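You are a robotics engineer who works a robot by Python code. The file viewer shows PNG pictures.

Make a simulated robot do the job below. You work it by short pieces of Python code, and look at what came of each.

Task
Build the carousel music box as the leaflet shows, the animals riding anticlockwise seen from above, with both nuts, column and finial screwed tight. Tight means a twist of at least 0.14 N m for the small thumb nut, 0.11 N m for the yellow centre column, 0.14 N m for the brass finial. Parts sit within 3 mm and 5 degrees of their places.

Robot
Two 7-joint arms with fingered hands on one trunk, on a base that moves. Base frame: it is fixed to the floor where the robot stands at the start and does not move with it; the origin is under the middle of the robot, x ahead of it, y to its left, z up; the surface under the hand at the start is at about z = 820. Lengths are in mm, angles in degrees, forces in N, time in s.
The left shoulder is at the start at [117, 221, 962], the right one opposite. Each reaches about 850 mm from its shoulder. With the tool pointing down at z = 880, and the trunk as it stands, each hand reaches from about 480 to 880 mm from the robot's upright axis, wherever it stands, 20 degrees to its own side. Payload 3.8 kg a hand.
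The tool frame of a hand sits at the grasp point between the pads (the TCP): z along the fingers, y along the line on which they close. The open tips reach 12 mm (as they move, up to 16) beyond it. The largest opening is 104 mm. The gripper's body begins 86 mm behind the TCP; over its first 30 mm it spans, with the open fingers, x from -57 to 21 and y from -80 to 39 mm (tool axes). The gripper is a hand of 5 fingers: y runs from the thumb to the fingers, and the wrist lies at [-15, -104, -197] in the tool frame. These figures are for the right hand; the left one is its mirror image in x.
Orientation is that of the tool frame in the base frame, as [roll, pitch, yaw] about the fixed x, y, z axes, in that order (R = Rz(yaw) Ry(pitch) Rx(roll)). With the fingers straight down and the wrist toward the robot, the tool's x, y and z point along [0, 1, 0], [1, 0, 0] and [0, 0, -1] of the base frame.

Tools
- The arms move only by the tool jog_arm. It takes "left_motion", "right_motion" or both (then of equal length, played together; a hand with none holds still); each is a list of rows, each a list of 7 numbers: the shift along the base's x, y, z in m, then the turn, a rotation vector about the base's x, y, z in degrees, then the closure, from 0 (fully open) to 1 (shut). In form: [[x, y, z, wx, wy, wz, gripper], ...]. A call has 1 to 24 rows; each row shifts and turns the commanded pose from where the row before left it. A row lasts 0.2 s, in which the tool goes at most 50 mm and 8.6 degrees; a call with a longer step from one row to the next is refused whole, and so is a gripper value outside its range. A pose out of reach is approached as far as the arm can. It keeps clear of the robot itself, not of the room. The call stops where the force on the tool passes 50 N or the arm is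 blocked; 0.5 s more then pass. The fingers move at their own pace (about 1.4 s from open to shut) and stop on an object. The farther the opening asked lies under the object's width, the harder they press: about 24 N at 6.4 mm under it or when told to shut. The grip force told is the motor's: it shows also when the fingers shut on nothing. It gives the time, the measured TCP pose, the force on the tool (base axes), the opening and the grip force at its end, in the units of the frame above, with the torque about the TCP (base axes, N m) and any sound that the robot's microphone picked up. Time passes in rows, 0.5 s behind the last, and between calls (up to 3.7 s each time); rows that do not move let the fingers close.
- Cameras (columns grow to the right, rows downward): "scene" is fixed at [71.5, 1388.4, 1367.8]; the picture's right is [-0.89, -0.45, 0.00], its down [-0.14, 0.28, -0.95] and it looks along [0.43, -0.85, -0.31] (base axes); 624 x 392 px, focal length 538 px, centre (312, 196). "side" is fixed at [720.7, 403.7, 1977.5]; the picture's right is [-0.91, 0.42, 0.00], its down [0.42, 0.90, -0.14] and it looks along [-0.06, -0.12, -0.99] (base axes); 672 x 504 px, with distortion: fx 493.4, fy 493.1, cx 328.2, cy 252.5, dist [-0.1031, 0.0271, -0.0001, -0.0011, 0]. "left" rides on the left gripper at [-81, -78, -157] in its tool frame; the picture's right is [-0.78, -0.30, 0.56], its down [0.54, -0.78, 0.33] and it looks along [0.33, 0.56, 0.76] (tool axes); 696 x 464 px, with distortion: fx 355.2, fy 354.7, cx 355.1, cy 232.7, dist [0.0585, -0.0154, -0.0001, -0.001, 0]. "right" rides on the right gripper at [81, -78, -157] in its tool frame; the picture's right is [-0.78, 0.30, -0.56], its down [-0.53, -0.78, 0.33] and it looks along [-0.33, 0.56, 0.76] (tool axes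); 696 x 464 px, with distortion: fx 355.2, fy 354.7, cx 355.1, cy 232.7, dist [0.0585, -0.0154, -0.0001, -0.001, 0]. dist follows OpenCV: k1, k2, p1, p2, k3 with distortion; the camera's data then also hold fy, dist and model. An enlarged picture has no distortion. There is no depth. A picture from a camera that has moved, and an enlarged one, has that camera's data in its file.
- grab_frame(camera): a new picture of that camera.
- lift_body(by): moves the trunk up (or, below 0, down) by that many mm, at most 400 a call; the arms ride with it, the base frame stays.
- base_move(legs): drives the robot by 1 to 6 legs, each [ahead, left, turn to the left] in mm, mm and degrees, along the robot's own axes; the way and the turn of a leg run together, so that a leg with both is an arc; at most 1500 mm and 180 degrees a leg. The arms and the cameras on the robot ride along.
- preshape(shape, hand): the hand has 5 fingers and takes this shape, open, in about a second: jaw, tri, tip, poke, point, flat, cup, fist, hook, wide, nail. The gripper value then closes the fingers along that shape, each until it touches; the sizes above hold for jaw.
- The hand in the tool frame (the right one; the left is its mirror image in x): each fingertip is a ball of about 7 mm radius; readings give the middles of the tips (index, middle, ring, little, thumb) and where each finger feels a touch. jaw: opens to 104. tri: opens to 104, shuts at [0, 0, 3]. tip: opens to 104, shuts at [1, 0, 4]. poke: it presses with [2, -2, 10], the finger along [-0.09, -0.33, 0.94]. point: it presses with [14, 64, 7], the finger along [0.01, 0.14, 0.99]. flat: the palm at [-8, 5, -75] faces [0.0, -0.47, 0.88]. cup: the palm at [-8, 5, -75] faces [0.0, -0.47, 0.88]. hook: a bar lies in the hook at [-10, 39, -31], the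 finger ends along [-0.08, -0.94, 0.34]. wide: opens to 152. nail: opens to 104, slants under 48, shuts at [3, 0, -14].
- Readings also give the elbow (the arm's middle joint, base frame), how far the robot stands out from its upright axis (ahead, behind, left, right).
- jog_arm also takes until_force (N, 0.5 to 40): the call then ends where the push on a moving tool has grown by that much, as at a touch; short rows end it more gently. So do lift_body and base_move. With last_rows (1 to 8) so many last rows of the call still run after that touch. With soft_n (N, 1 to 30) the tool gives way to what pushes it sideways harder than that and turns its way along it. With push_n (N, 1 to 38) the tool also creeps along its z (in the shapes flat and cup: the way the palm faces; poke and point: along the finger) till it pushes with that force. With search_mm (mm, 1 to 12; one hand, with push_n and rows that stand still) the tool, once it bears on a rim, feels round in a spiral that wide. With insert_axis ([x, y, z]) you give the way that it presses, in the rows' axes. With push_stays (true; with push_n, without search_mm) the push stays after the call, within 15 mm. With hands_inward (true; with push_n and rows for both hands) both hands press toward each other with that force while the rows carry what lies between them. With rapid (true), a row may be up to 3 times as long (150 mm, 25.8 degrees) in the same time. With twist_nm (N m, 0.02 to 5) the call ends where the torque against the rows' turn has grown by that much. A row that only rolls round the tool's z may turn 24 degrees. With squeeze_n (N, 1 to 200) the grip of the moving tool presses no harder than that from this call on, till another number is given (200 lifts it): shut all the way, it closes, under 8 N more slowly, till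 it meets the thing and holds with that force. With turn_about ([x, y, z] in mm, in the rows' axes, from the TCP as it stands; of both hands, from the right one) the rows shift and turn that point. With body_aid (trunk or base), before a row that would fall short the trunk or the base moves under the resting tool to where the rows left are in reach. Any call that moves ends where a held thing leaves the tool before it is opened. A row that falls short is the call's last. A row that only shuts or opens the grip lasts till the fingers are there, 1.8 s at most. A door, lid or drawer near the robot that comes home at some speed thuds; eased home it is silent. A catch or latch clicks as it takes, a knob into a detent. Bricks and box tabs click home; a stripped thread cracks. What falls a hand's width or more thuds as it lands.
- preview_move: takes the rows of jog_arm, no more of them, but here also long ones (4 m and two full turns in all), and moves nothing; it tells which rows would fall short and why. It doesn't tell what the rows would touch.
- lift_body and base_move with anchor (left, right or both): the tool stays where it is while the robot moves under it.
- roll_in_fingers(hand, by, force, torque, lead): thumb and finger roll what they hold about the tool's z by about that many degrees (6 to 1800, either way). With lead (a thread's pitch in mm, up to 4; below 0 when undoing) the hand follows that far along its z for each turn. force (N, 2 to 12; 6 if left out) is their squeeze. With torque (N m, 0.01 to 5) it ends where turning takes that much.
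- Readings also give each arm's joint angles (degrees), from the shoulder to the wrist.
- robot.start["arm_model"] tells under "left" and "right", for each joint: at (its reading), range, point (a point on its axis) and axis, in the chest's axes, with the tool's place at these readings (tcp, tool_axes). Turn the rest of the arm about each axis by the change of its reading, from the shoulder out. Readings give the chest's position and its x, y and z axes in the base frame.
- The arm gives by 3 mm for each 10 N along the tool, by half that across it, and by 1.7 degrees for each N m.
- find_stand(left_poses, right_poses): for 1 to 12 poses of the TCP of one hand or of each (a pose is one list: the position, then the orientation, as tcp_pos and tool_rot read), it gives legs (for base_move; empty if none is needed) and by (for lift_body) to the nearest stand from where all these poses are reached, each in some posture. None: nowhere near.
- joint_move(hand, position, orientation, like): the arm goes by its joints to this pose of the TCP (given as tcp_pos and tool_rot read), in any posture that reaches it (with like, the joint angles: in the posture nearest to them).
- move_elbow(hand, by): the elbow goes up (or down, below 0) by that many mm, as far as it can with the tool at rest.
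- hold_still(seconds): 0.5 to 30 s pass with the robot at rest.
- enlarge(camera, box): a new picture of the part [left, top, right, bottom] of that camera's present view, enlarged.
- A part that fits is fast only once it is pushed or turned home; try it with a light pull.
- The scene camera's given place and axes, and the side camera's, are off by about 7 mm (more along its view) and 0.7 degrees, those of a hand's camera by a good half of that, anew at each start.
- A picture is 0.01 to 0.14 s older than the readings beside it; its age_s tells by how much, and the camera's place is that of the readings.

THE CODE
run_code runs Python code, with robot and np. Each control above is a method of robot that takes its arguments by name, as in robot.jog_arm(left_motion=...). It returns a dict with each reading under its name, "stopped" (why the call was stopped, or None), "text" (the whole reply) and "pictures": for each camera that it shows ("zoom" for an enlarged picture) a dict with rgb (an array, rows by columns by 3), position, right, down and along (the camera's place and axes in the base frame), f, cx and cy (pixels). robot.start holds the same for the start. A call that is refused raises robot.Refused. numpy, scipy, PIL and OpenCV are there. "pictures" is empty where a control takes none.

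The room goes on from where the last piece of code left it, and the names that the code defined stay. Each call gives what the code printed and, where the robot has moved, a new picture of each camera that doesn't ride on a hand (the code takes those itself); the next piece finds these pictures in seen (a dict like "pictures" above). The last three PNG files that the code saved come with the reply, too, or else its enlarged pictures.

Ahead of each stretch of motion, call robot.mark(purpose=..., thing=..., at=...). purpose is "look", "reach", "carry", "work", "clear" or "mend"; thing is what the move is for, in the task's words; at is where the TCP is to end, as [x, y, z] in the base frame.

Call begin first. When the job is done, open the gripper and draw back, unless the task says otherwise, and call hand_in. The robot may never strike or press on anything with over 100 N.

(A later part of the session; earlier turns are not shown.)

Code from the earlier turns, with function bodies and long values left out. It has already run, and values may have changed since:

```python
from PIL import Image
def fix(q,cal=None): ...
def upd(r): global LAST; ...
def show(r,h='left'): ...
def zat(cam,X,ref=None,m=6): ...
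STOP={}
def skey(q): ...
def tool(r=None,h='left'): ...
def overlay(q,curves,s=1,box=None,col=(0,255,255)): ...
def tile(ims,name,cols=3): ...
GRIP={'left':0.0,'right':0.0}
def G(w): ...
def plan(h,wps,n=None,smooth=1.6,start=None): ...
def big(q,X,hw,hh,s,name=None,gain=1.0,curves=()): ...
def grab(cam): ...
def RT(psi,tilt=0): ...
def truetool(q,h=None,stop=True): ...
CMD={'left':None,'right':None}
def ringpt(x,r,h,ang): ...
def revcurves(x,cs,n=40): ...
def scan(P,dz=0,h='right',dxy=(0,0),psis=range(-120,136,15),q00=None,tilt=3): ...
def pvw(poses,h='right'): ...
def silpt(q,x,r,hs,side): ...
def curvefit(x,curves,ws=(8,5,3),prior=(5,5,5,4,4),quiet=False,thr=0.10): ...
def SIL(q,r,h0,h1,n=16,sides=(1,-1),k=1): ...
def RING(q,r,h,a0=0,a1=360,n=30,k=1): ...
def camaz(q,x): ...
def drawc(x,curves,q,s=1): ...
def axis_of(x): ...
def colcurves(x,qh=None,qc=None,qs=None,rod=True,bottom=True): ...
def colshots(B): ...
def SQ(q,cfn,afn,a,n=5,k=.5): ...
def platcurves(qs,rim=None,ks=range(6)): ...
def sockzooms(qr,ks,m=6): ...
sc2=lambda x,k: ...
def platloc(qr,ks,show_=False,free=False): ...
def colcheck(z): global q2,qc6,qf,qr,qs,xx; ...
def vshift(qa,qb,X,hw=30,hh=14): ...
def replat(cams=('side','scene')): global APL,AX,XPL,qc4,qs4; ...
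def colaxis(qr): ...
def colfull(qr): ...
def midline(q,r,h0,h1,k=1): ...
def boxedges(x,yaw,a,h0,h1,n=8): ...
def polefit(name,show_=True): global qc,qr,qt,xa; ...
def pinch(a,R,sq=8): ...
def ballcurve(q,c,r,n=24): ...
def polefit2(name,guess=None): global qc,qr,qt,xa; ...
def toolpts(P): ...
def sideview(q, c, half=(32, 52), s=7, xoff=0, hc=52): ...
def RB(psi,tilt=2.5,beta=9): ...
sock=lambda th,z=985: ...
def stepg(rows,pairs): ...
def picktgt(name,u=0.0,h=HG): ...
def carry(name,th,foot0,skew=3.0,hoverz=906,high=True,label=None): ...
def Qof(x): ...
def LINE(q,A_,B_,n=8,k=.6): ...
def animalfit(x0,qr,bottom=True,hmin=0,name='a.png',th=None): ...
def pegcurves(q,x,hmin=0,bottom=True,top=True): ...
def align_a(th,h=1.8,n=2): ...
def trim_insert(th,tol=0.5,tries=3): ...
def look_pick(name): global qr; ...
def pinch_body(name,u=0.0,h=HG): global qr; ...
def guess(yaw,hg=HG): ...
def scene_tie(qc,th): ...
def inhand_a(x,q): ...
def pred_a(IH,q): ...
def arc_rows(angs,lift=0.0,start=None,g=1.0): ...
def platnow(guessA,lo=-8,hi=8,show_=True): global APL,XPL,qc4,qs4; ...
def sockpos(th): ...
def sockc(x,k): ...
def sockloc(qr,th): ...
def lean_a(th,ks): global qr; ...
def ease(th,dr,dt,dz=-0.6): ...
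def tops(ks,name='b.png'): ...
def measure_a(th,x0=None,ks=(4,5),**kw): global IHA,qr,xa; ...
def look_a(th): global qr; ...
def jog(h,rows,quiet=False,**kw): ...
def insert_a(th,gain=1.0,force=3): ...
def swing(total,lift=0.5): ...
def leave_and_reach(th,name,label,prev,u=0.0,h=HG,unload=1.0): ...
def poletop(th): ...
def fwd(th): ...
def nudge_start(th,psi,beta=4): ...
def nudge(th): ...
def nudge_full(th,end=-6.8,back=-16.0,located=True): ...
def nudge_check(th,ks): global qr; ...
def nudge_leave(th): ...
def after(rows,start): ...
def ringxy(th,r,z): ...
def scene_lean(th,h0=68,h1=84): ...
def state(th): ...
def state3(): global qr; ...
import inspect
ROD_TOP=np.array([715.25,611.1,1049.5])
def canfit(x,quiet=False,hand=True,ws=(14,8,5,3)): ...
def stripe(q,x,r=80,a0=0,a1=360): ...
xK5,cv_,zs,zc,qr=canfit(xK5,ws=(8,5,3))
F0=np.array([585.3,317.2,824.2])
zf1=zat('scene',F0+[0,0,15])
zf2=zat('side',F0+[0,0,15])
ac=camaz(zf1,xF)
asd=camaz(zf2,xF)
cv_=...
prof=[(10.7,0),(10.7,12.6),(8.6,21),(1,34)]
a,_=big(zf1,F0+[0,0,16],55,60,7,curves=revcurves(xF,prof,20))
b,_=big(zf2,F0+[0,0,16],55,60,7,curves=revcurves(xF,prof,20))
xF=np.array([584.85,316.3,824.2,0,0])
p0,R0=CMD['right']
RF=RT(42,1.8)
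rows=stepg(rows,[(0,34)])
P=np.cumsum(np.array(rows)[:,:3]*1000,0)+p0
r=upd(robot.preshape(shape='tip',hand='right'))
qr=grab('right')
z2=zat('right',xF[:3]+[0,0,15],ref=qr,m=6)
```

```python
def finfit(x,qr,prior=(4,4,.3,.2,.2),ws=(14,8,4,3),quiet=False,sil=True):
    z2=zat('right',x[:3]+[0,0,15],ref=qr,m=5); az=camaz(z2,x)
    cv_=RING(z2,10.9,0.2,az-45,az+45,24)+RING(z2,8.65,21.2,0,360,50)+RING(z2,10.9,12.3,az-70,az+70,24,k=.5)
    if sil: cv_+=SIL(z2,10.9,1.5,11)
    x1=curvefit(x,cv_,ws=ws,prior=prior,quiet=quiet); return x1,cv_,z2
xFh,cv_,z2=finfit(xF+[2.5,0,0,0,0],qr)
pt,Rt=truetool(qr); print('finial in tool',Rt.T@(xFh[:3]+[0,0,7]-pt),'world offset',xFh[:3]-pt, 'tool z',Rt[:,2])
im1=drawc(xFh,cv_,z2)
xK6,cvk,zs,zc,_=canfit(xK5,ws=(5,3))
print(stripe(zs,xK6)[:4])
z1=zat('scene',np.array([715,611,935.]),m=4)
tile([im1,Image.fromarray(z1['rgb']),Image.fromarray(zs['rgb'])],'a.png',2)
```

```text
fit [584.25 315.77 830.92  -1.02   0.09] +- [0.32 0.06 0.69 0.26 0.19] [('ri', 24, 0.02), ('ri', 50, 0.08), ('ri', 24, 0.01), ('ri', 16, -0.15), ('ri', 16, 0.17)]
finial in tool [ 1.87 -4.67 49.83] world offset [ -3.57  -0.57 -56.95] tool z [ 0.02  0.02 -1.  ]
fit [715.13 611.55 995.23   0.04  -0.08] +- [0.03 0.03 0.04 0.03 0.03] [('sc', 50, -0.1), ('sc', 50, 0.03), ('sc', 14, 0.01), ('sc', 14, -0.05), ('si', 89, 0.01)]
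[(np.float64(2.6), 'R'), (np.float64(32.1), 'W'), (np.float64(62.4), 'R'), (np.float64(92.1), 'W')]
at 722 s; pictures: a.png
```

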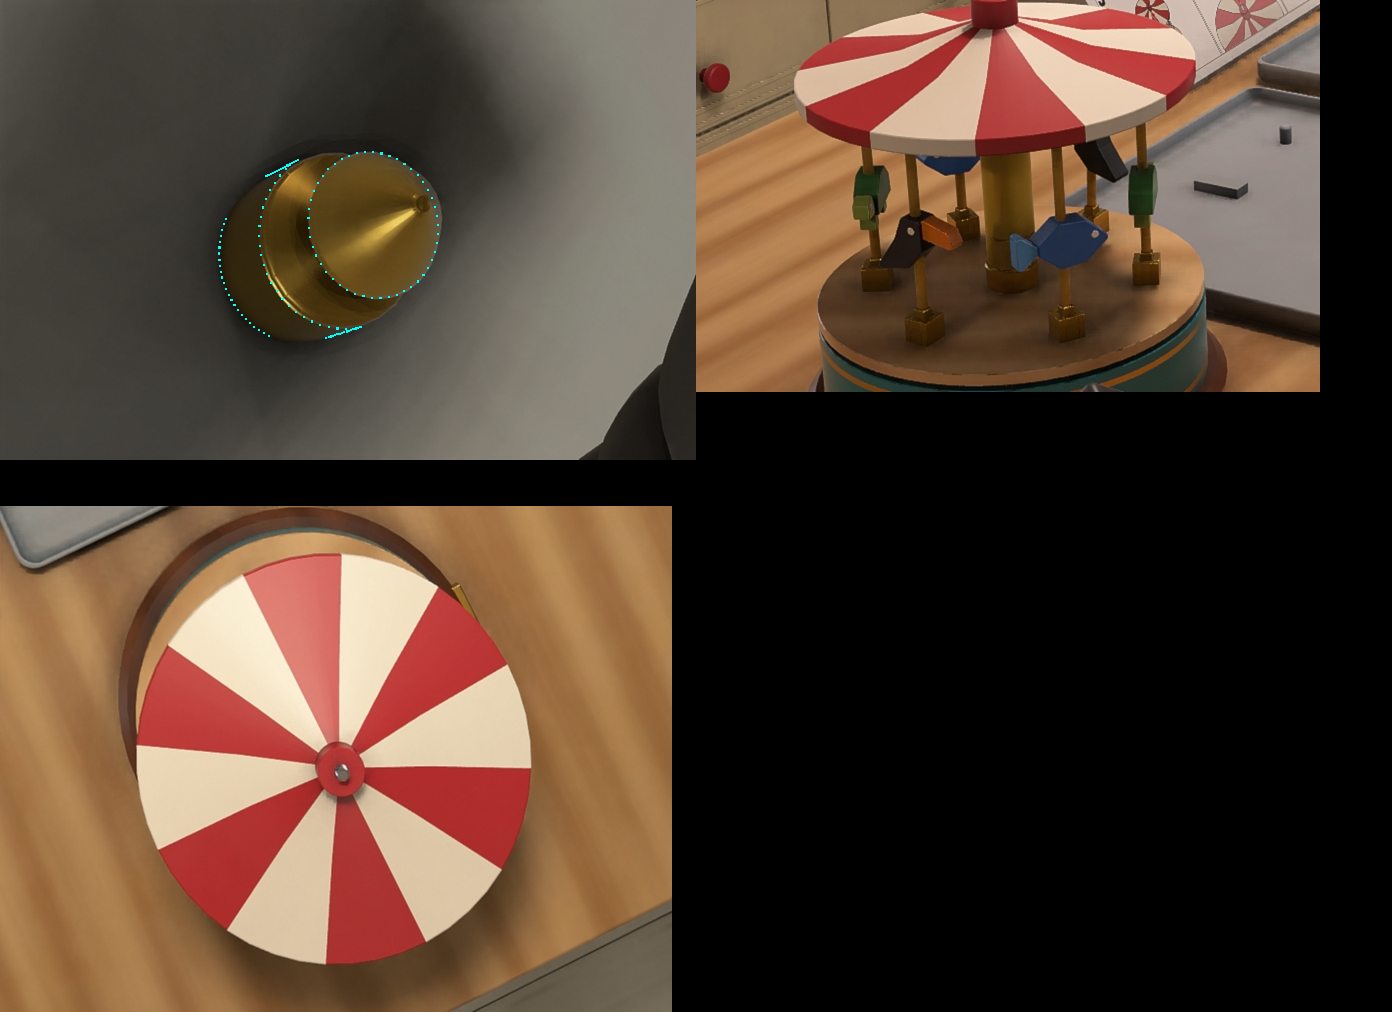

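```python
cam=fix(z2)['position']; v=xFh[:3]+[0,0,12]-cam; X=cam+v*(824.2+12-cam[2])/v[2]-[0,0,12]
xFh,cv_,z2=finfit(np.r_[X,0,0],qr,prior=(4,4,.02,.02,.02),ws=(6,4,3))
print('world offset',xFh[:3]-pt,'read',tool(h='right')[0],'cmd',CMD['right'][0],'true',pt, 'cam',cam)
print('tool axes true',Rt.round(3).tolist())
drawc(xFh,cv_,z2).save('a.png')
```

```text
fit [587.27 315.69 824.2    0.     0.  ] +- [0.03 0.04 0.02 0.02 0.02] [('ri', 24, -0.0), ('ri', 48, 0.18), ('ri', 23, 0.04), ('ri', 16, 0.19), ('ri', 16, -0.12)]
world offset [ -0.55  -0.65 -63.67] read [584.9 317.6 887.6] cmd [584.5 316.  886. ] true [587.82 316.34 887.88] cam [ 473.74  319.01 1040.26]
tool axes true [[-0.668, 0.743, 0.023], [0.744, 0.668, 0.023], [0.002, 0.033, -0.999]]
at 722 s; pictures: a.png
```

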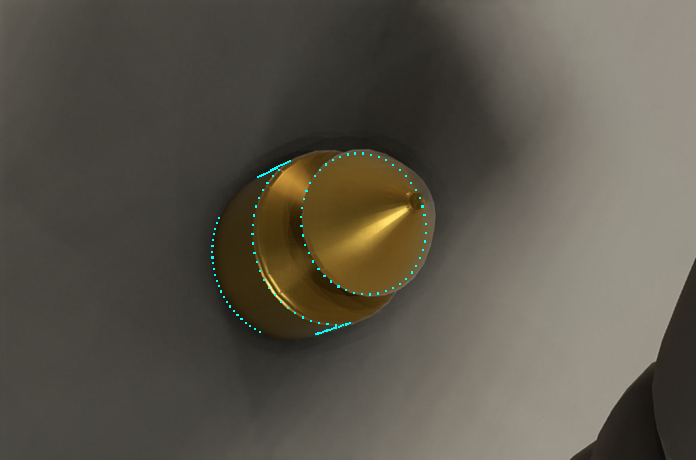

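```python
p0,R0=CMD['right']
rows=plan('right',[dict(d=[-0.2,-1.3,-38],v=12),dict(d=[0,0,-12.5],v=6)],start=(p0,R0),smooth=1.4)
rows=stepg(rows,[(0,36)])
r=jog('right',rows,until_force=4)
print(r['right_fingertips'])
qr=grab('right'); pt,Rt=truetool(qr)
xFh,cv_,z2=finfit(np.r_[pt[:2]+[0,.5],824.2,0,0],qr,prior=(4,4,.02,.02,.02))
print('finial in tool',Rt.T@(xFh[:3]+[0,0,8]-pt),'true',pt)
z1=zat('scene',xF[:3]+[0,0,20])
tile([drawc(xFh,cv_,z2),big(z1,xF[:3]+[0,0,25],110,80,3)[0]],'a.png',2)
```

```text
t 724.8 stop: None | pos [584.2, 315.0, 836.0] rot [178.1, -0.1, 131.9] F [0.4, -0.2, 1.7] M [-0.05, 0.05, 0.03] w 35.2 g 0.0
  > right_touch: [-, -, -, -, [3.0, -29.8, 12.7]]
  read-cmd [-0.1  0.3  0.5]
[[1.1, 23.8, 3.1], [-9.6, -4.0, -47.1], [-25.3, -8.3, -55.5], [-36.5, -7.8, -61.1], [-0.6, -26.0, 3.3]]
fit [585.81 317.76 824.2    0.     0.  ] +- [0.05 0.05 0.02 0.02 0.02] [('ri', 24, 0.04), ('ri', 47, 0.34), ('ri', 24, 0.03), ('ri', 16, 0.33), ('ri', 16, -0.12)]
finial in tool [0.72 0.94 6.05] true [585.46 316.44 838.22]
at 725 s; pictures: scene, side, a.png
```

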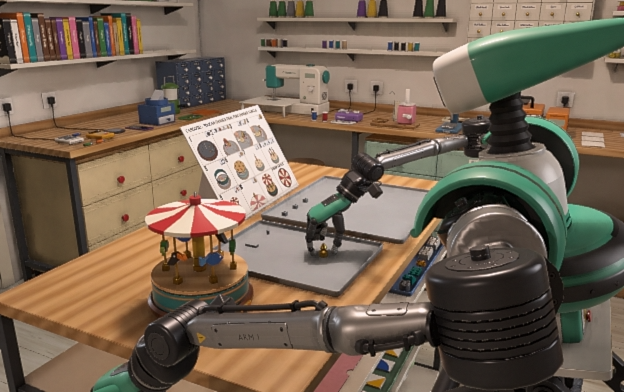

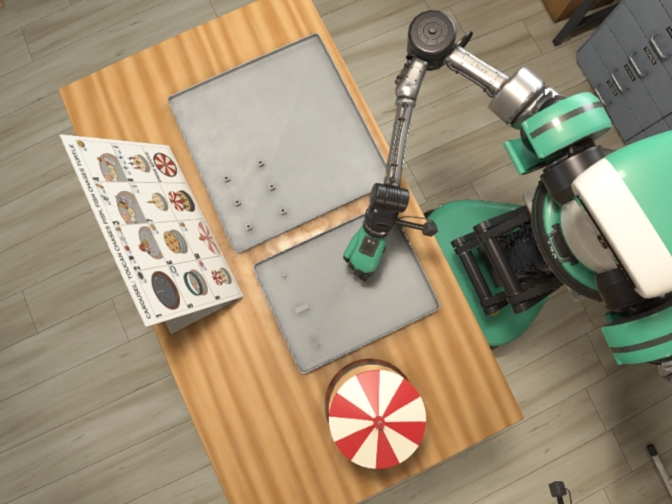

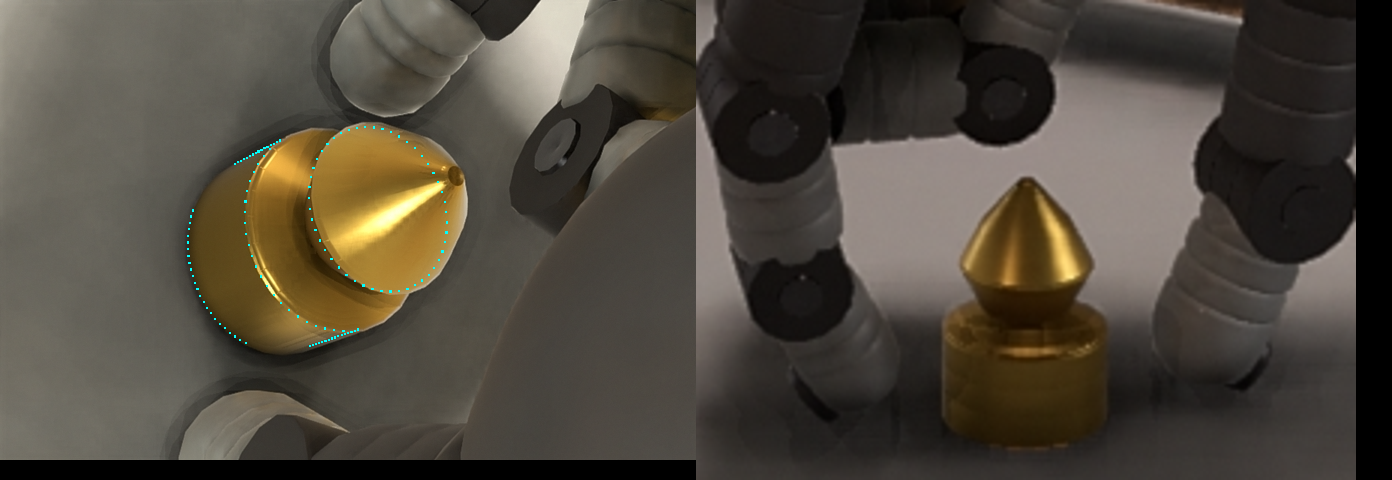

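```python
rows=[[0.0003,0.0003,0,0,0,0,1.0],[0,0,0,0,0,0,1.0],[0,0,0,0,0,0,1.0]]
r=jog('right',rows,squeeze_n=9)
print(r['right_fingertips'])
qr=grab('right'); z2=zat('right',xF[:3]+[0,0,15],ref=qr,m=5)
z1=zat('scene',xF[:3]+[0,0,20])
tile([Image.fromarray(z2['rgb']),big(z1,xF[:3]+[0,0,25],110,80,3)[0]],'a.png',2)
```

```text
t 726.6 stop: None | pos [584.4, 315.5, 835.7] rot [178.2, -0.2, 131.9] F [0.1, -0.8, 3.2] M [-0.04, 0.06, 0.02] w 14.2 g 8.9
  > left_mean force: [0.28, -0.37, -0.07]
  > right_touch: [[0.7, 9.7, 4.3], -, -, -, [0.4, -14.4, 5.7]]
  read-cmd [-0.2  0.5  0.2]
[[1.4, 14.0, 3.5], [-8.0, -3.0, -54.7], [-24.1, -7.4, -63.4], [-35.8, -6.7, -67.1], [-0.2, -17.7, 3.2]]
at 727 s; pictures: scene, side, a.png
```

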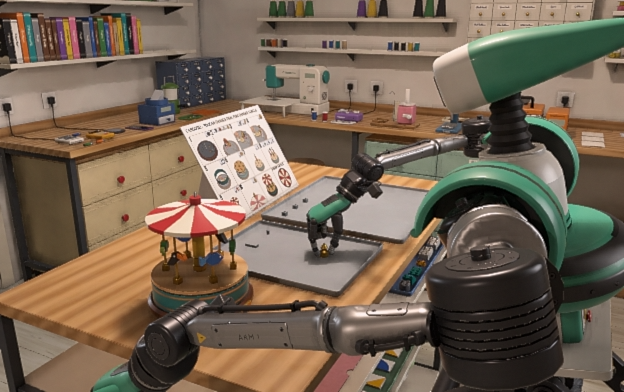

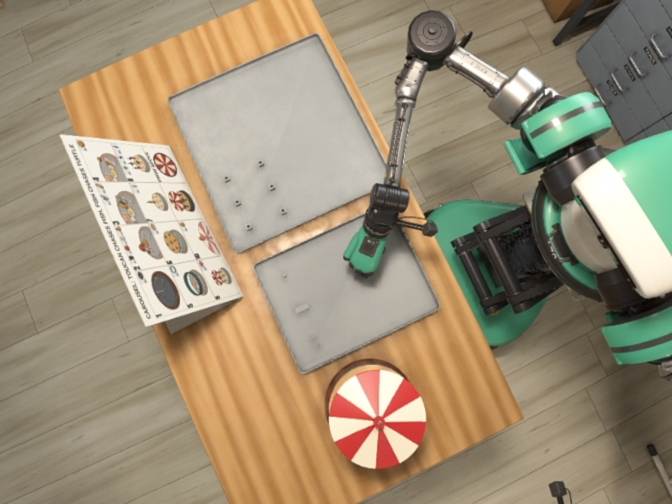

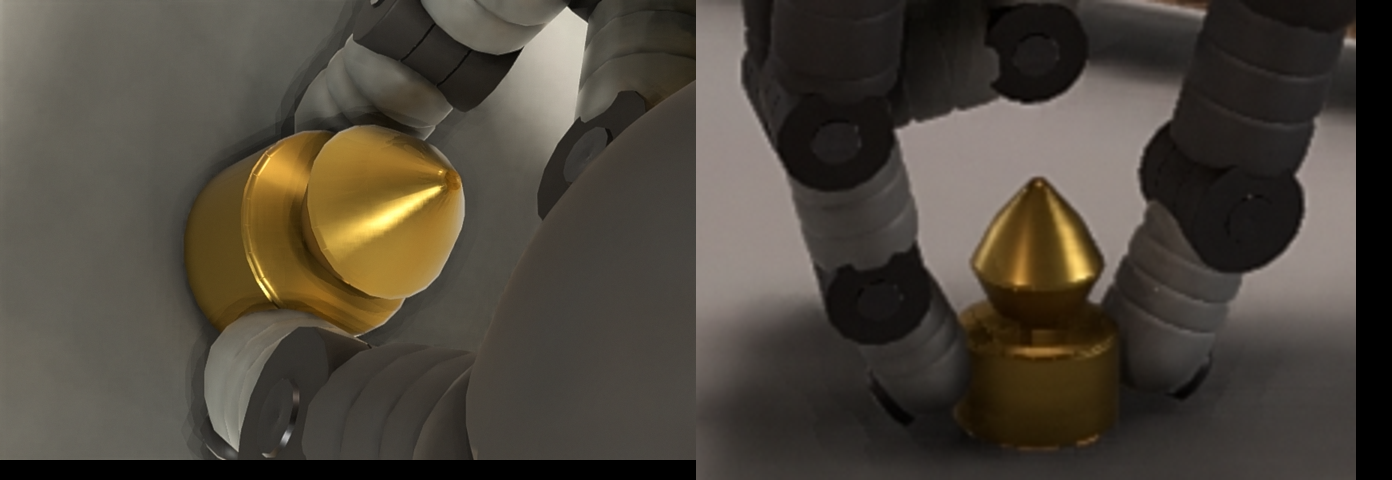

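```python
robot.mark(purpose='carry',thing='finial',at=[715.2,611.1,1057.0])
rows=[[0,0,d/1000,0,0,0,1.0] for d in (2,5,9,14)]
r=jog('right',rows)
print(r['right_fingertips'])
qr=grab('right'); pt,Rt=truetool(qr)
def finfit2(x,quiet=False,ws=(8,5,3)):
    qr=grab('right'); z2=zat('right',x[:3]+[0,0,15],ref=qr,m=5); az=camaz(z2,x); z1=zat('scene',x[:3]+[0,0,15]); ac=camaz(z1,x)
    return qr,z2,z1
x1=np.r_[pt+[0,0,-13.7],0,0]
qr,z2,z1=finfit2(x1)
prof=[(10.9,0),(10.9,12.4),(8.7,21.3),(.9,34.2)]
tile([overlay(z2,revcurves(x1,prof,20)),big(z1,x1[:3]+[0,0,20],80,70,4,curves=revcurves(x1,prof,20))[0]],'a.png',2)
print(pt)
```

```text
t 728.0 stop: None | pos [584.3, 314.1, 865.2] rot [178.1, -0.1, 131.9] F [0.2, 0.6, -0.5] M [-0.01, 0.02, -0.03] w 14.4 g 8.6
  > right_touch: [[0.6, 8.2, 4.3], -, -, -, [0.1, -12.2, 2.8]]
  read-cmd [-0.3 -0.9 -0.3]
[[1.4, 14.0, 3.5], [-9.0, -2.1, -58.9], [-24.7, -5.7, -65.1], [-37.1, -5.9, -69.1], [-0.2, -17.7, 3.2]]
[585.31 314.86 865.31]
at 728 s; pictures: scene, side, a.png
```

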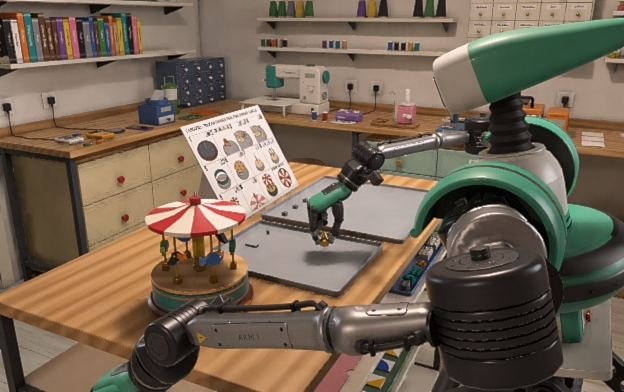

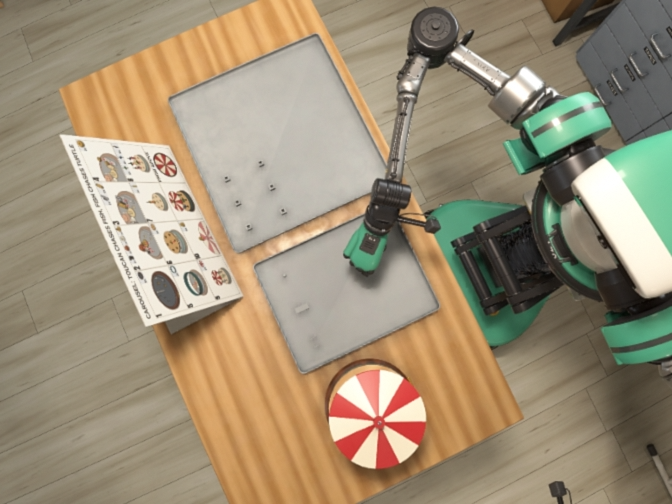

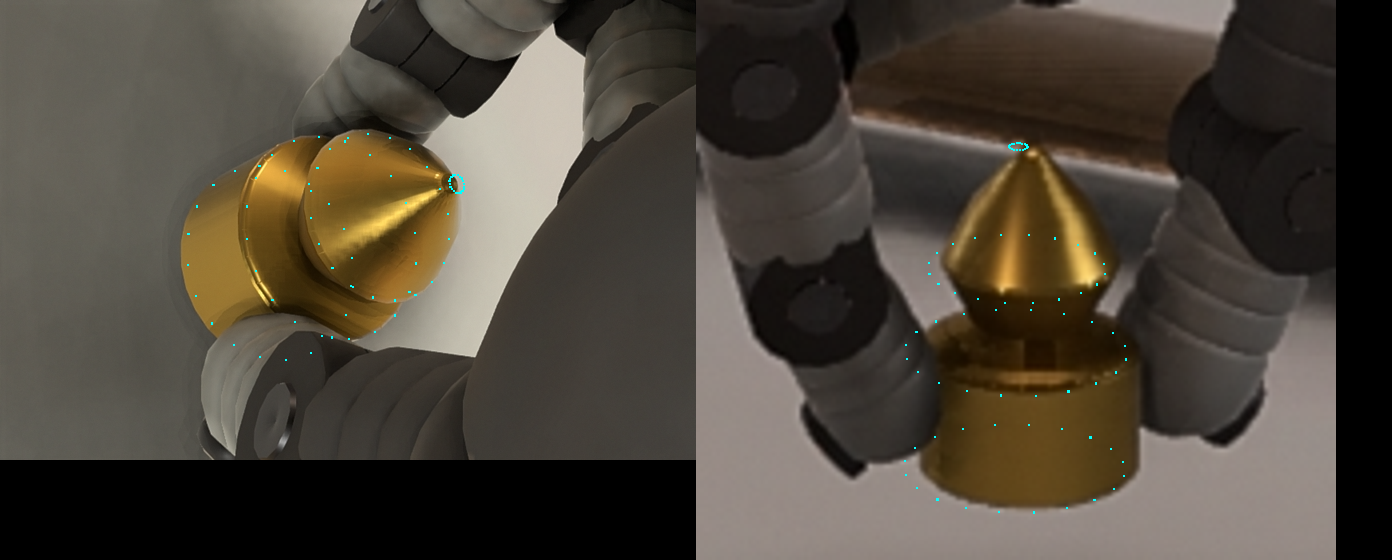

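```python
p0,R0=CMD['right']
tgt=np.array([715.2,611.1,1056.5])-[-0.3,-0.7,-14]
rows=plan('right',[dict(p=[600,350,960],v=40),dict(p=[660,490,1085],v=44),dict(p=tgt+[-8,-18,14],v=38),dict(p=tgt,v=12)],start=(p0,R0),smooth=2.0)
for w in rows: w[6]=1.0
P=np.cumsum(np.array(rows)[:,:3]*1000,0)+p0; print(P.round(0).tolist())
r=jog('right',rows)
print(r['right_fingertips'])
qr=grab('right'); pt,Rt=truetool(qr); print(pt)
x1=np.r_[pt+[-1.3,-.7,-13.3],0,0]
qr,z2,z1=finfit2(x1)
rod=[ringpt(np.r_[ROD_TOP,0,0],rr,h,np.linspace(0,360,16,endpoint=False)) for rr,h in [(1.9,0),(2.85,-2),(10.9,-10.1)]]
tile([overlay(z2,revcurves(x1,prof,20)+rod),big(z1,x1[:3]+[0,0,8],90,90,4,curves=revcurves(x1,prof,20)+rod)[0]],'a.png',2)
```

```text
[[586.0, 318.0, 874.0], [590.0, 327.0, 898.0], [596.0, 340.0, 932.0], [604.0, 359.0, 964.0], [615.0, 385.0, 992.0], [628.0, 415.0, 1018.0], [640.0, 444.0, 1044.0], [653.0, 473.0, 1068.0], [667.0, 504.0, 1082.0], [681.0, 536.0, 1085.0], [696.0, 568.0, 1084.0], [706.0, 591.0, 1082.0], [712.0, 604.0, 1077.0], [715.0, 610.0, 1072.0], [716.0, 612.0, 1070.0]]
t 731.4 stop: None | pos [714.9, 613.6, 1071.9] rot [178.1, -0.2, 131.8] F [0.2, 0.2, 0.0] M [0.0, -0.01, 0.0] w 13.8 g 9.0
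  > right_touch: [[1.1, 10.4, 3.7], -, -, -, [1.3, -12.0, 3.0]]
  read-cmd [-0.6  1.8  1.4]
[[1.4, 14.0, 3.5], [-9.0, -2.1, -58.9], [-24.7, -4.5, -64.4], [-37.1, -5.9, -69.1], [1.1, -17.8, 3.3]]
[ 715.93  613.15 1070.25]
at 731 s; pictures: scene, side, a.png
```

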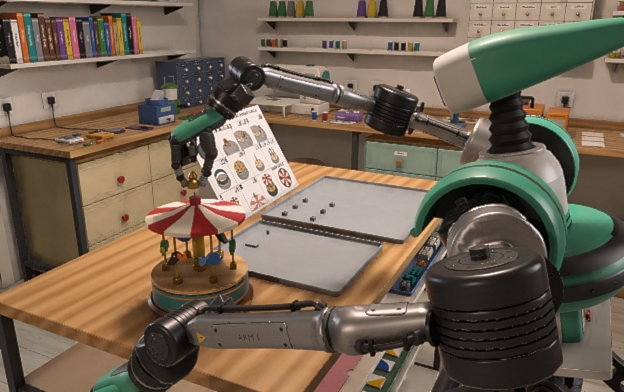

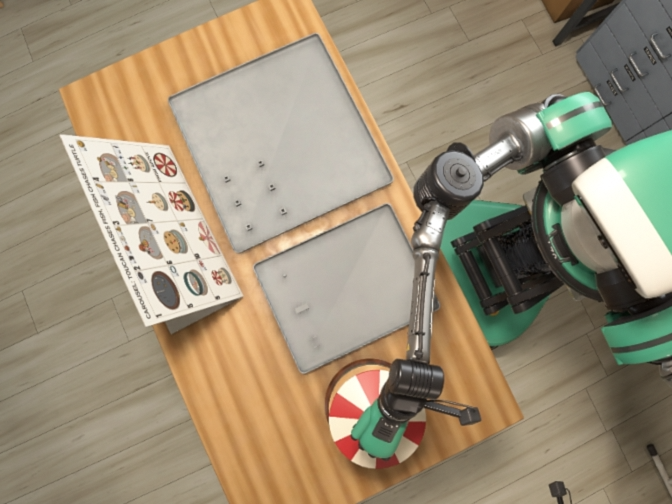

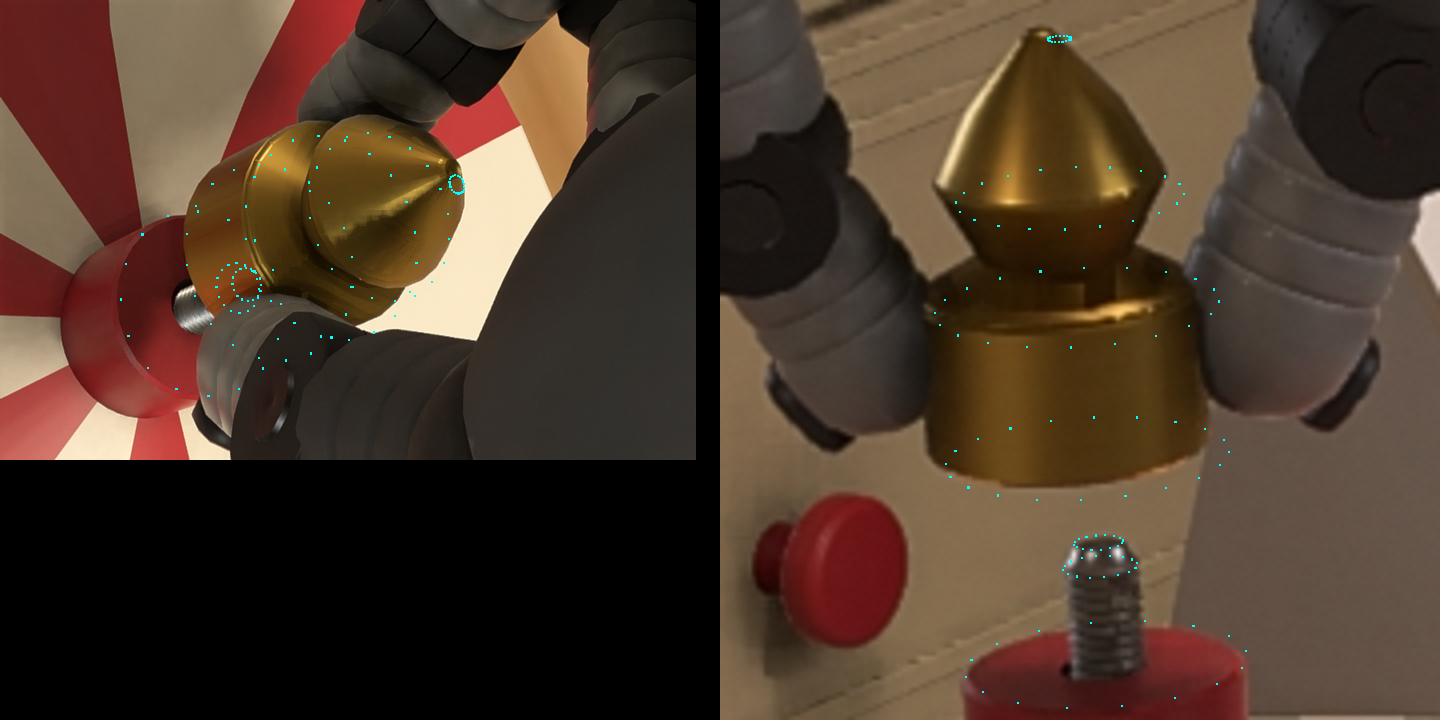

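```python
KN=np.array([715.13,611.55,1039.4,0,0.])
def knobcal(qr,quiet=False,a=(-55,55)):
    """shift of the hand camera so that the red knob lies where the fixed cameras have it"""
    k=skey(qr); STOP[k]=np.zeros(6)
    zk=zat('right',KN[:3],ref=qr,m=5); az=camaz(zk,KN)
    cvk=RING(zk,10.9,-13.9,az+a[0],az+a[1],30)+RING(zk,10.9,-0.3,az+a[0],az+a[1],30,k=.7)+SIL(zk,10.9,-12.5,-2)
    xk=curvefit(KN,cvk,ws=(14,8,4,3),prior=(4,4,.02,.02,.02),quiet=quiet)
    im=drawc(xk,cvk,zk); STOP[k]=np.r_[KN[:3]-xk[:3],0,0,0]; return im
def finpose(x,qr,quiet=False,ws=(14,8,5,3),prior=(4,4,4,4,4)):
    z2=zat('right',x[:3]+[0,0,12],ref=qr,m=5); az=camaz(z2,x); z1=zat('scene',x[:3]+[0,0,10]); ac=camaz(z1,x)
    cv_=RING(z2,10.9,0.2,az-60,az+25,24)+RING(z2,8.7,21.3,az-100,az+100,50)+RING(z2,10.9,12.3,az-70,az+25,24,k=.5)+SIL(z2,10.9,1.5,11,sides=(-1,))
    cv_+=RING(z1,10.9,0.1,ac-70,ac+70,24,k=.5)+SIL(z1,10.9,.8,4.5,n=8,k=.5)
    for sd_ in (1,-1):
        fn=(lambda x,sd_=sd_:np.concatenate([silpt(z1,x,r_,np.array([h_]),sd_) for r_,h_ in zip(np.linspace(8.0,6.0,10),np.linspace(22.7,26.8,10))])); fn.k=.5; cv_.append((z1,fn))
    x1=curvefit(x,cv_,ws=ws,prior=prior,quiet=quiet); return x1,cv_,z2,z1
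imk=knobcal(qr); print(STOP[skey(qr)])
x2,cv_,z2,z1=finpose(x1+[1.2,1,1,0,0],qr)
tile([imk,drawc(x2,cv_,z2),big(z1,x2[:3]+[0,0,8],90,90,3.5,curves=[fn(x2) for q_,fn in cv_ if q_ is z1])[0]],'a.png',2)
```

```text
fit [ 714.81  611.25 1039.4     0.     -0.  ] +- [0.06 0.05 0.02 0.02 0.02] [('ri', 30, 0.57), ('ri', 30, -0.08), ('ri', 12, 0.14), ('ri', 16, -0.06)]
[ 0.32  0.3  -0.    0.    0.    0.  ]
fit [ 714.34  614.39 1058.56   -0.35   -0.25] +- [0.09 0.06 0.06 0.27 0.23] [('ri', 24, 0.06), ('ri', 50, 0.16), ('ri', 22, -0.22), ('ri', 16, 0.01), ('sc', 21, -0.07), ('sc', 6, -0.22), ('sc', 8, -0.1), ('sc', 10, -0.05), ('sc', 10, 0.02)]
at 731 s; pictures: a.png
```

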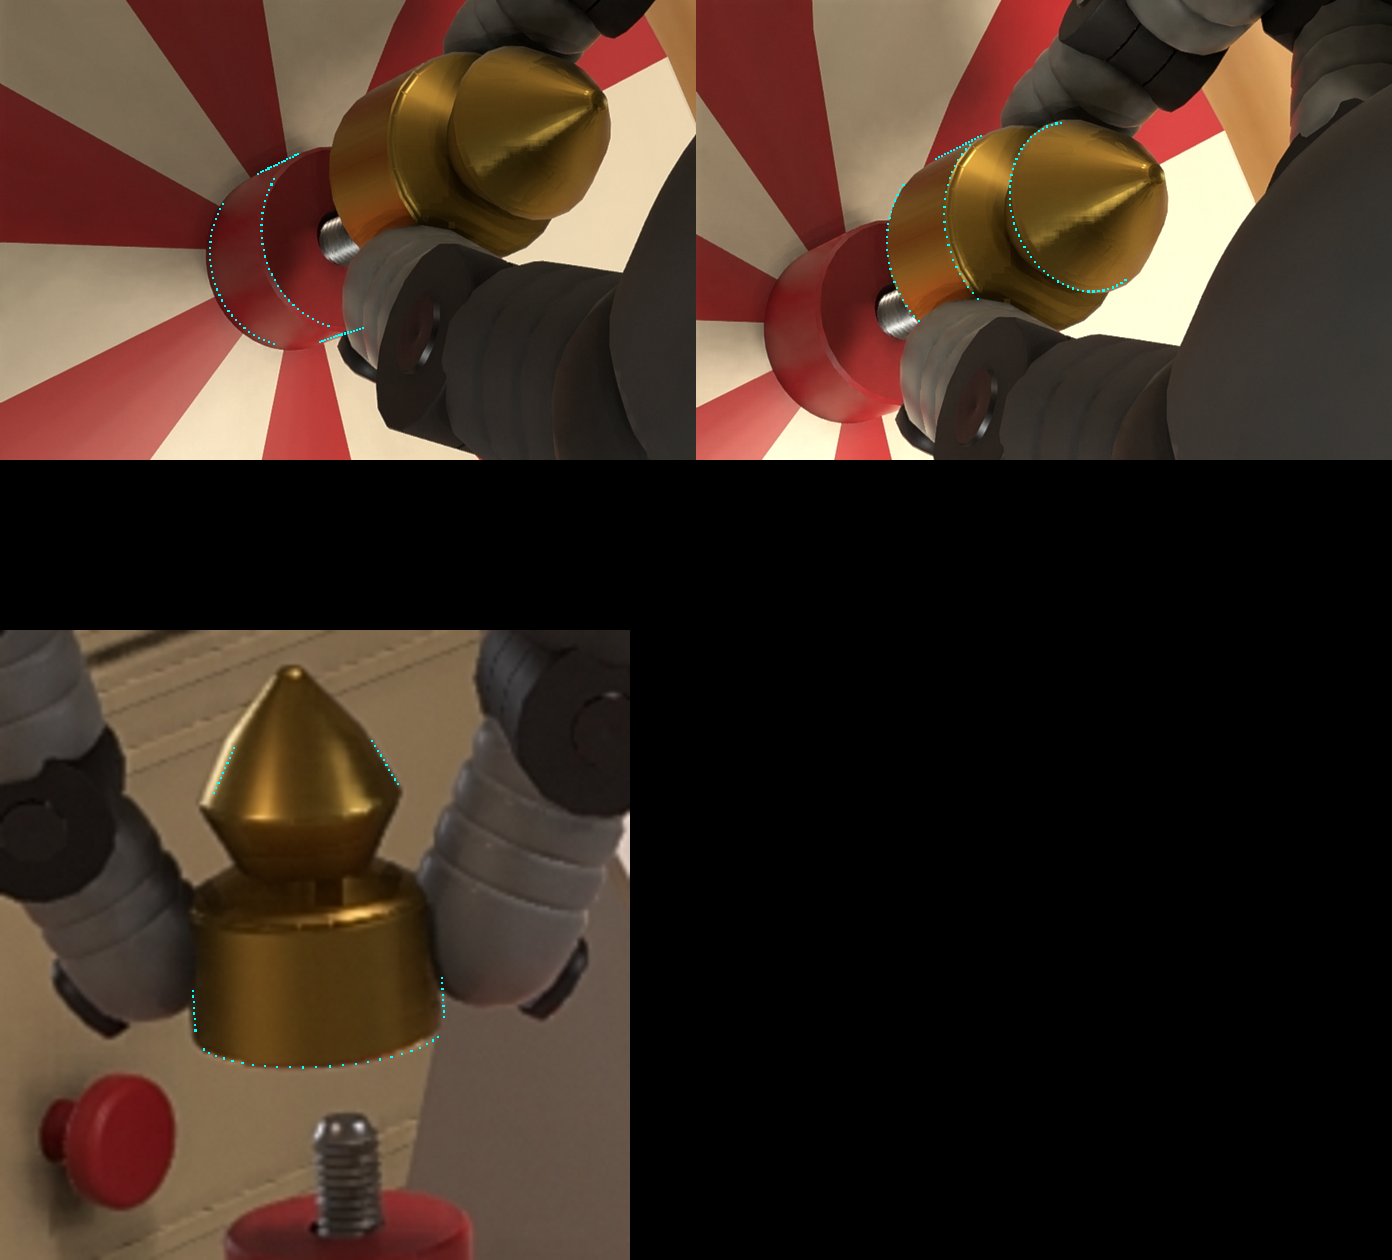

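```python
d=np.array([715.2,611.3,1052.8])-np.array([714.5,614.4,1058.5])
rows=[[*(d*f/1000).tolist(),0,0,0,1.0] for f in (0.4,0.4,0.2)]+[[0,0,0,0,0,0,1.0]]
r=jog('right',rows)
qr=grab('right'); imk=knobcal(qr); print(STOP[skey(qr)])
def finpose(x,qr,quiet=False,ws=(14,8,5,3),prior=(4,4,4,2,2),cone=(-1,)):
    z2=zat('right',x[:3]+[0,0,12],ref=qr,m=5); az=camaz(z2,x); z1=zat('scene',x[:3]+[0,0,10]); ac=camaz(z1,x)
    cv_=RING(z2,10.9,0.2,az-60,az+25,24)+RING(z2,8.75,21.3,az-100,az+100,50)+RING(z2,10.9,12.3,az-70,az+25,24,k=.5)+SIL(z2,10.9,1.5,11,sides=(-1,))
    cv_+=RING(z1,10.9,0.1,ac-70,ac+70,24,k=.5)+SIL(z1,10.9,.8,4.5,n=8,k=.5)
    for sd_ in (1,-1):
        fn=(lambda x,sd_=sd_:np.concatenate([silpt(z1,x,r_,np.array([h_]),sd_) for r_,h_ in zip(np.linspace(6.3,8.4,10),np.linspace(17.3,20.7,10))])); fn.k=.4; cv_.append((z1,fn))
    x1=curvefit(x,cv_,ws=ws,prior=prior,quiet=quiet); return x1,cv_,z2,z1
x3,cv_,z2,z1=finpose(np.array([715.2,611.3,1052.8,0.3,0.3]),qr)
tile([imk,drawc(x3,cv_,z2),big(z1,x3[:3]+[0,0,10],90,90,3.5,curves=[fn(x3) for q_,fn in cv_ if q_ is z1]+revcurves(x3,prof[3:],12)+rod)[0],overlay(z2,revcurves(x3,prof[3:],12))],'a.png',2)
```

```text
t 732.2 stop: None | pos [716.0, 610.1, 1066.0] rot [177.9, -0.1, 131.9] F [0.3, 1.1, -1.6] M [0.03, 0.02, 0.0] w 13.8 g 8.6
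  > right_touch: [[1.1, 10.0, 3.8], -, -, -, [1.4, -12.2, 3.2]]
  read-cmd [-0.2  1.4  1.2]
fit [ 716.37  611.41 1039.4     0.     -0.  ] +- [0.07 0.05 0.02 0.02 0.02] [('ri', 30, 0.6), ('ri', 30, -0.09), ('ri', 8, 0.27), ('ri', 16, -0.06)]
[-1.24  0.14 -0.    0.    0.    0.  ]
fit [ 716.26  611.22 1052.96    0.67   -0.11] +- [0.08 0.06 0.08 0.24 0.23] [('ri', 24, 0.06), ('ri', 50, 0.19), ('ri', 23, -0.04), ('ri', 16, 0.03), ('sc', 24, -0.21), ('sc', 7, -0.19), ('sc', 7, -0.03), ('sc', 10, 0.01), ('sc', 10, -0.16)]
at 732 s; pictures: scene, side, a.png
```

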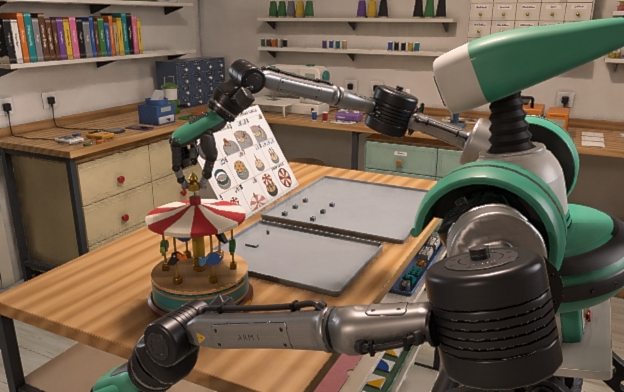

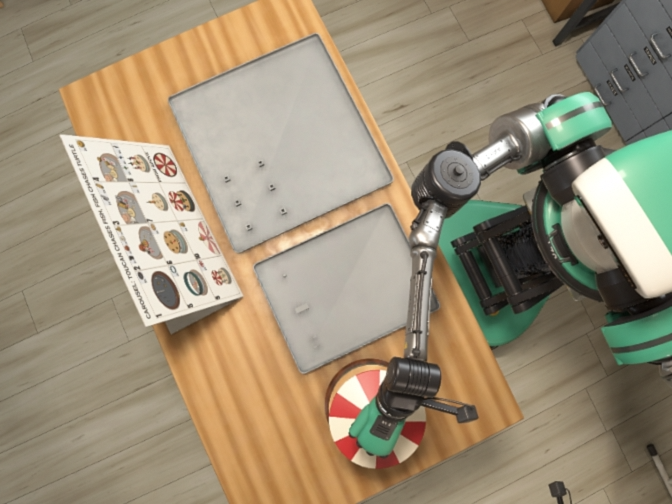

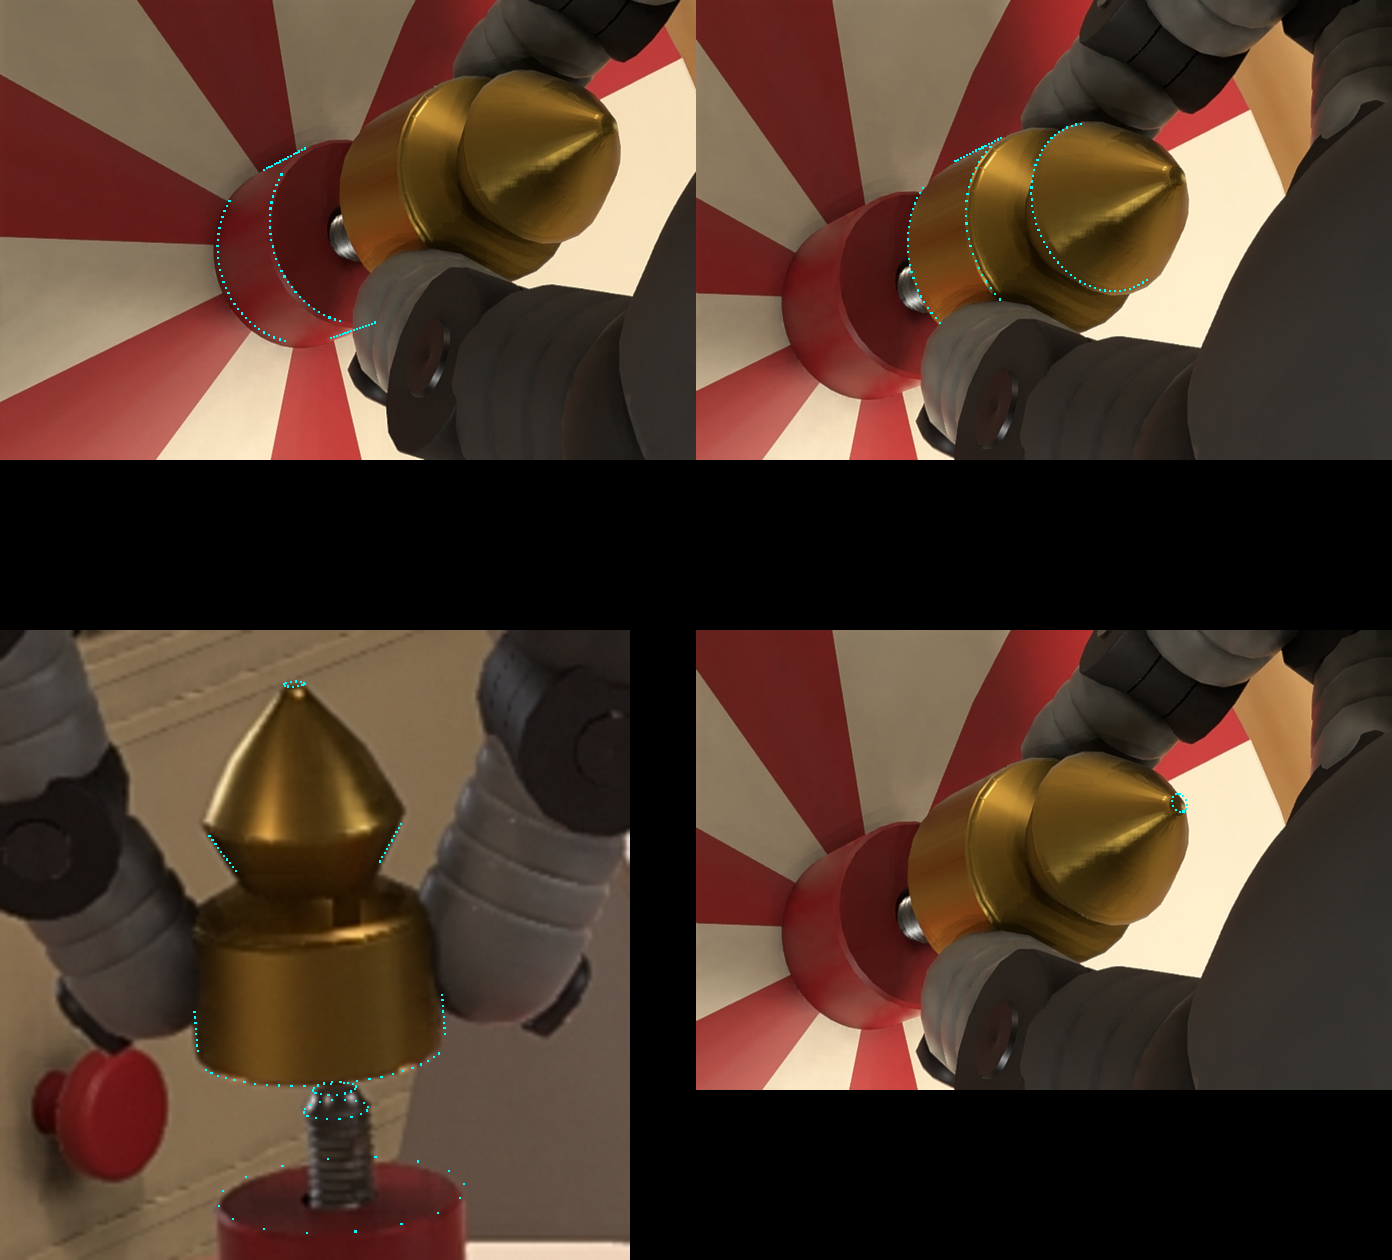

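```python
rows=[[-0.0013,-0.0001,-0.0004,0,0,0,1.0],[0,0,-0.001,0,0,0,1.0]]+[[0,0,-0.0015,0,0,0,1.0]]*8
z_=tool(h='right')[0][2]
r=jog('right',rows,until_force=3)
print(r['right_fingertips'])
qr=grab('right'); imk=knobcal(qr); print(STOP[skey(qr)])
x4,cv_,z2,z1=finpose(np.array([714.9,611.1,1053+tool(h='right')[0][2]-z_,0.3,0.]),qr)
tile([drawc(x4,cv_,z2),big(z1,x4[:3]+[0,0,10],90,90,3.5,curves=[fn(x4) for q_,fn in cv_ if q_ is z1]+revcurves(x4,prof[3:],12))[0]],'a.png',2)
```

```text
t 734.8 stop: stopped in row 10 (right hand): the force on the tool changed by as much as was asked; the commanded pose now lies on the row's line, as far along as the tool got | pos [715.6, 609.7, 1055.1] rot [178.1, -0.2, 131.9] F [-0.7, 1.6, -0.3] M [0.0, 0.01, 0.01] w 14.7 g 9.1
  > right_touch: [[0.9, 10.0, 4.5], -, -, -, [-0.4, -11.8, 2.7]]
  read-cmd [0. 0. 0.]
[[1.4, 14.0, 3.5], [-9.0, -2.1, -58.9], [-24.7, -4.5, -64.4], [-37.1, -5.9, -69.1], [0.0, -17.1, 3.6]]
fit [ 715.72  611.91 1039.4     0.     -0.  ] +- [0.05 0.05 0.02 0.02 0.02] [('ri', 30, 0.01), ('ri', 10, -0.68), ('ri', 6, -0.14), ('ri', 16, -0.06)]
[-0.59 -0.36 -0.    0.    0.    0.  ]
fit [ 715.15  611.17 1043.65    0.17   -0.29] +- [0.07 0.06 0.06 0.23 0.23] [('ri', 24, -0.01), ('ri', 50, 0.12), ('ri', 24, 0.01), ('ri', 16, 0.0), ('sc', 24, -0.06), ('sc', 8, 0.0), ('sc', 6, 0.17), ('sc', 10, 0.22), ('sc', 10, -0.1)]
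at 735 s; pictures: scene, side, a.png
```

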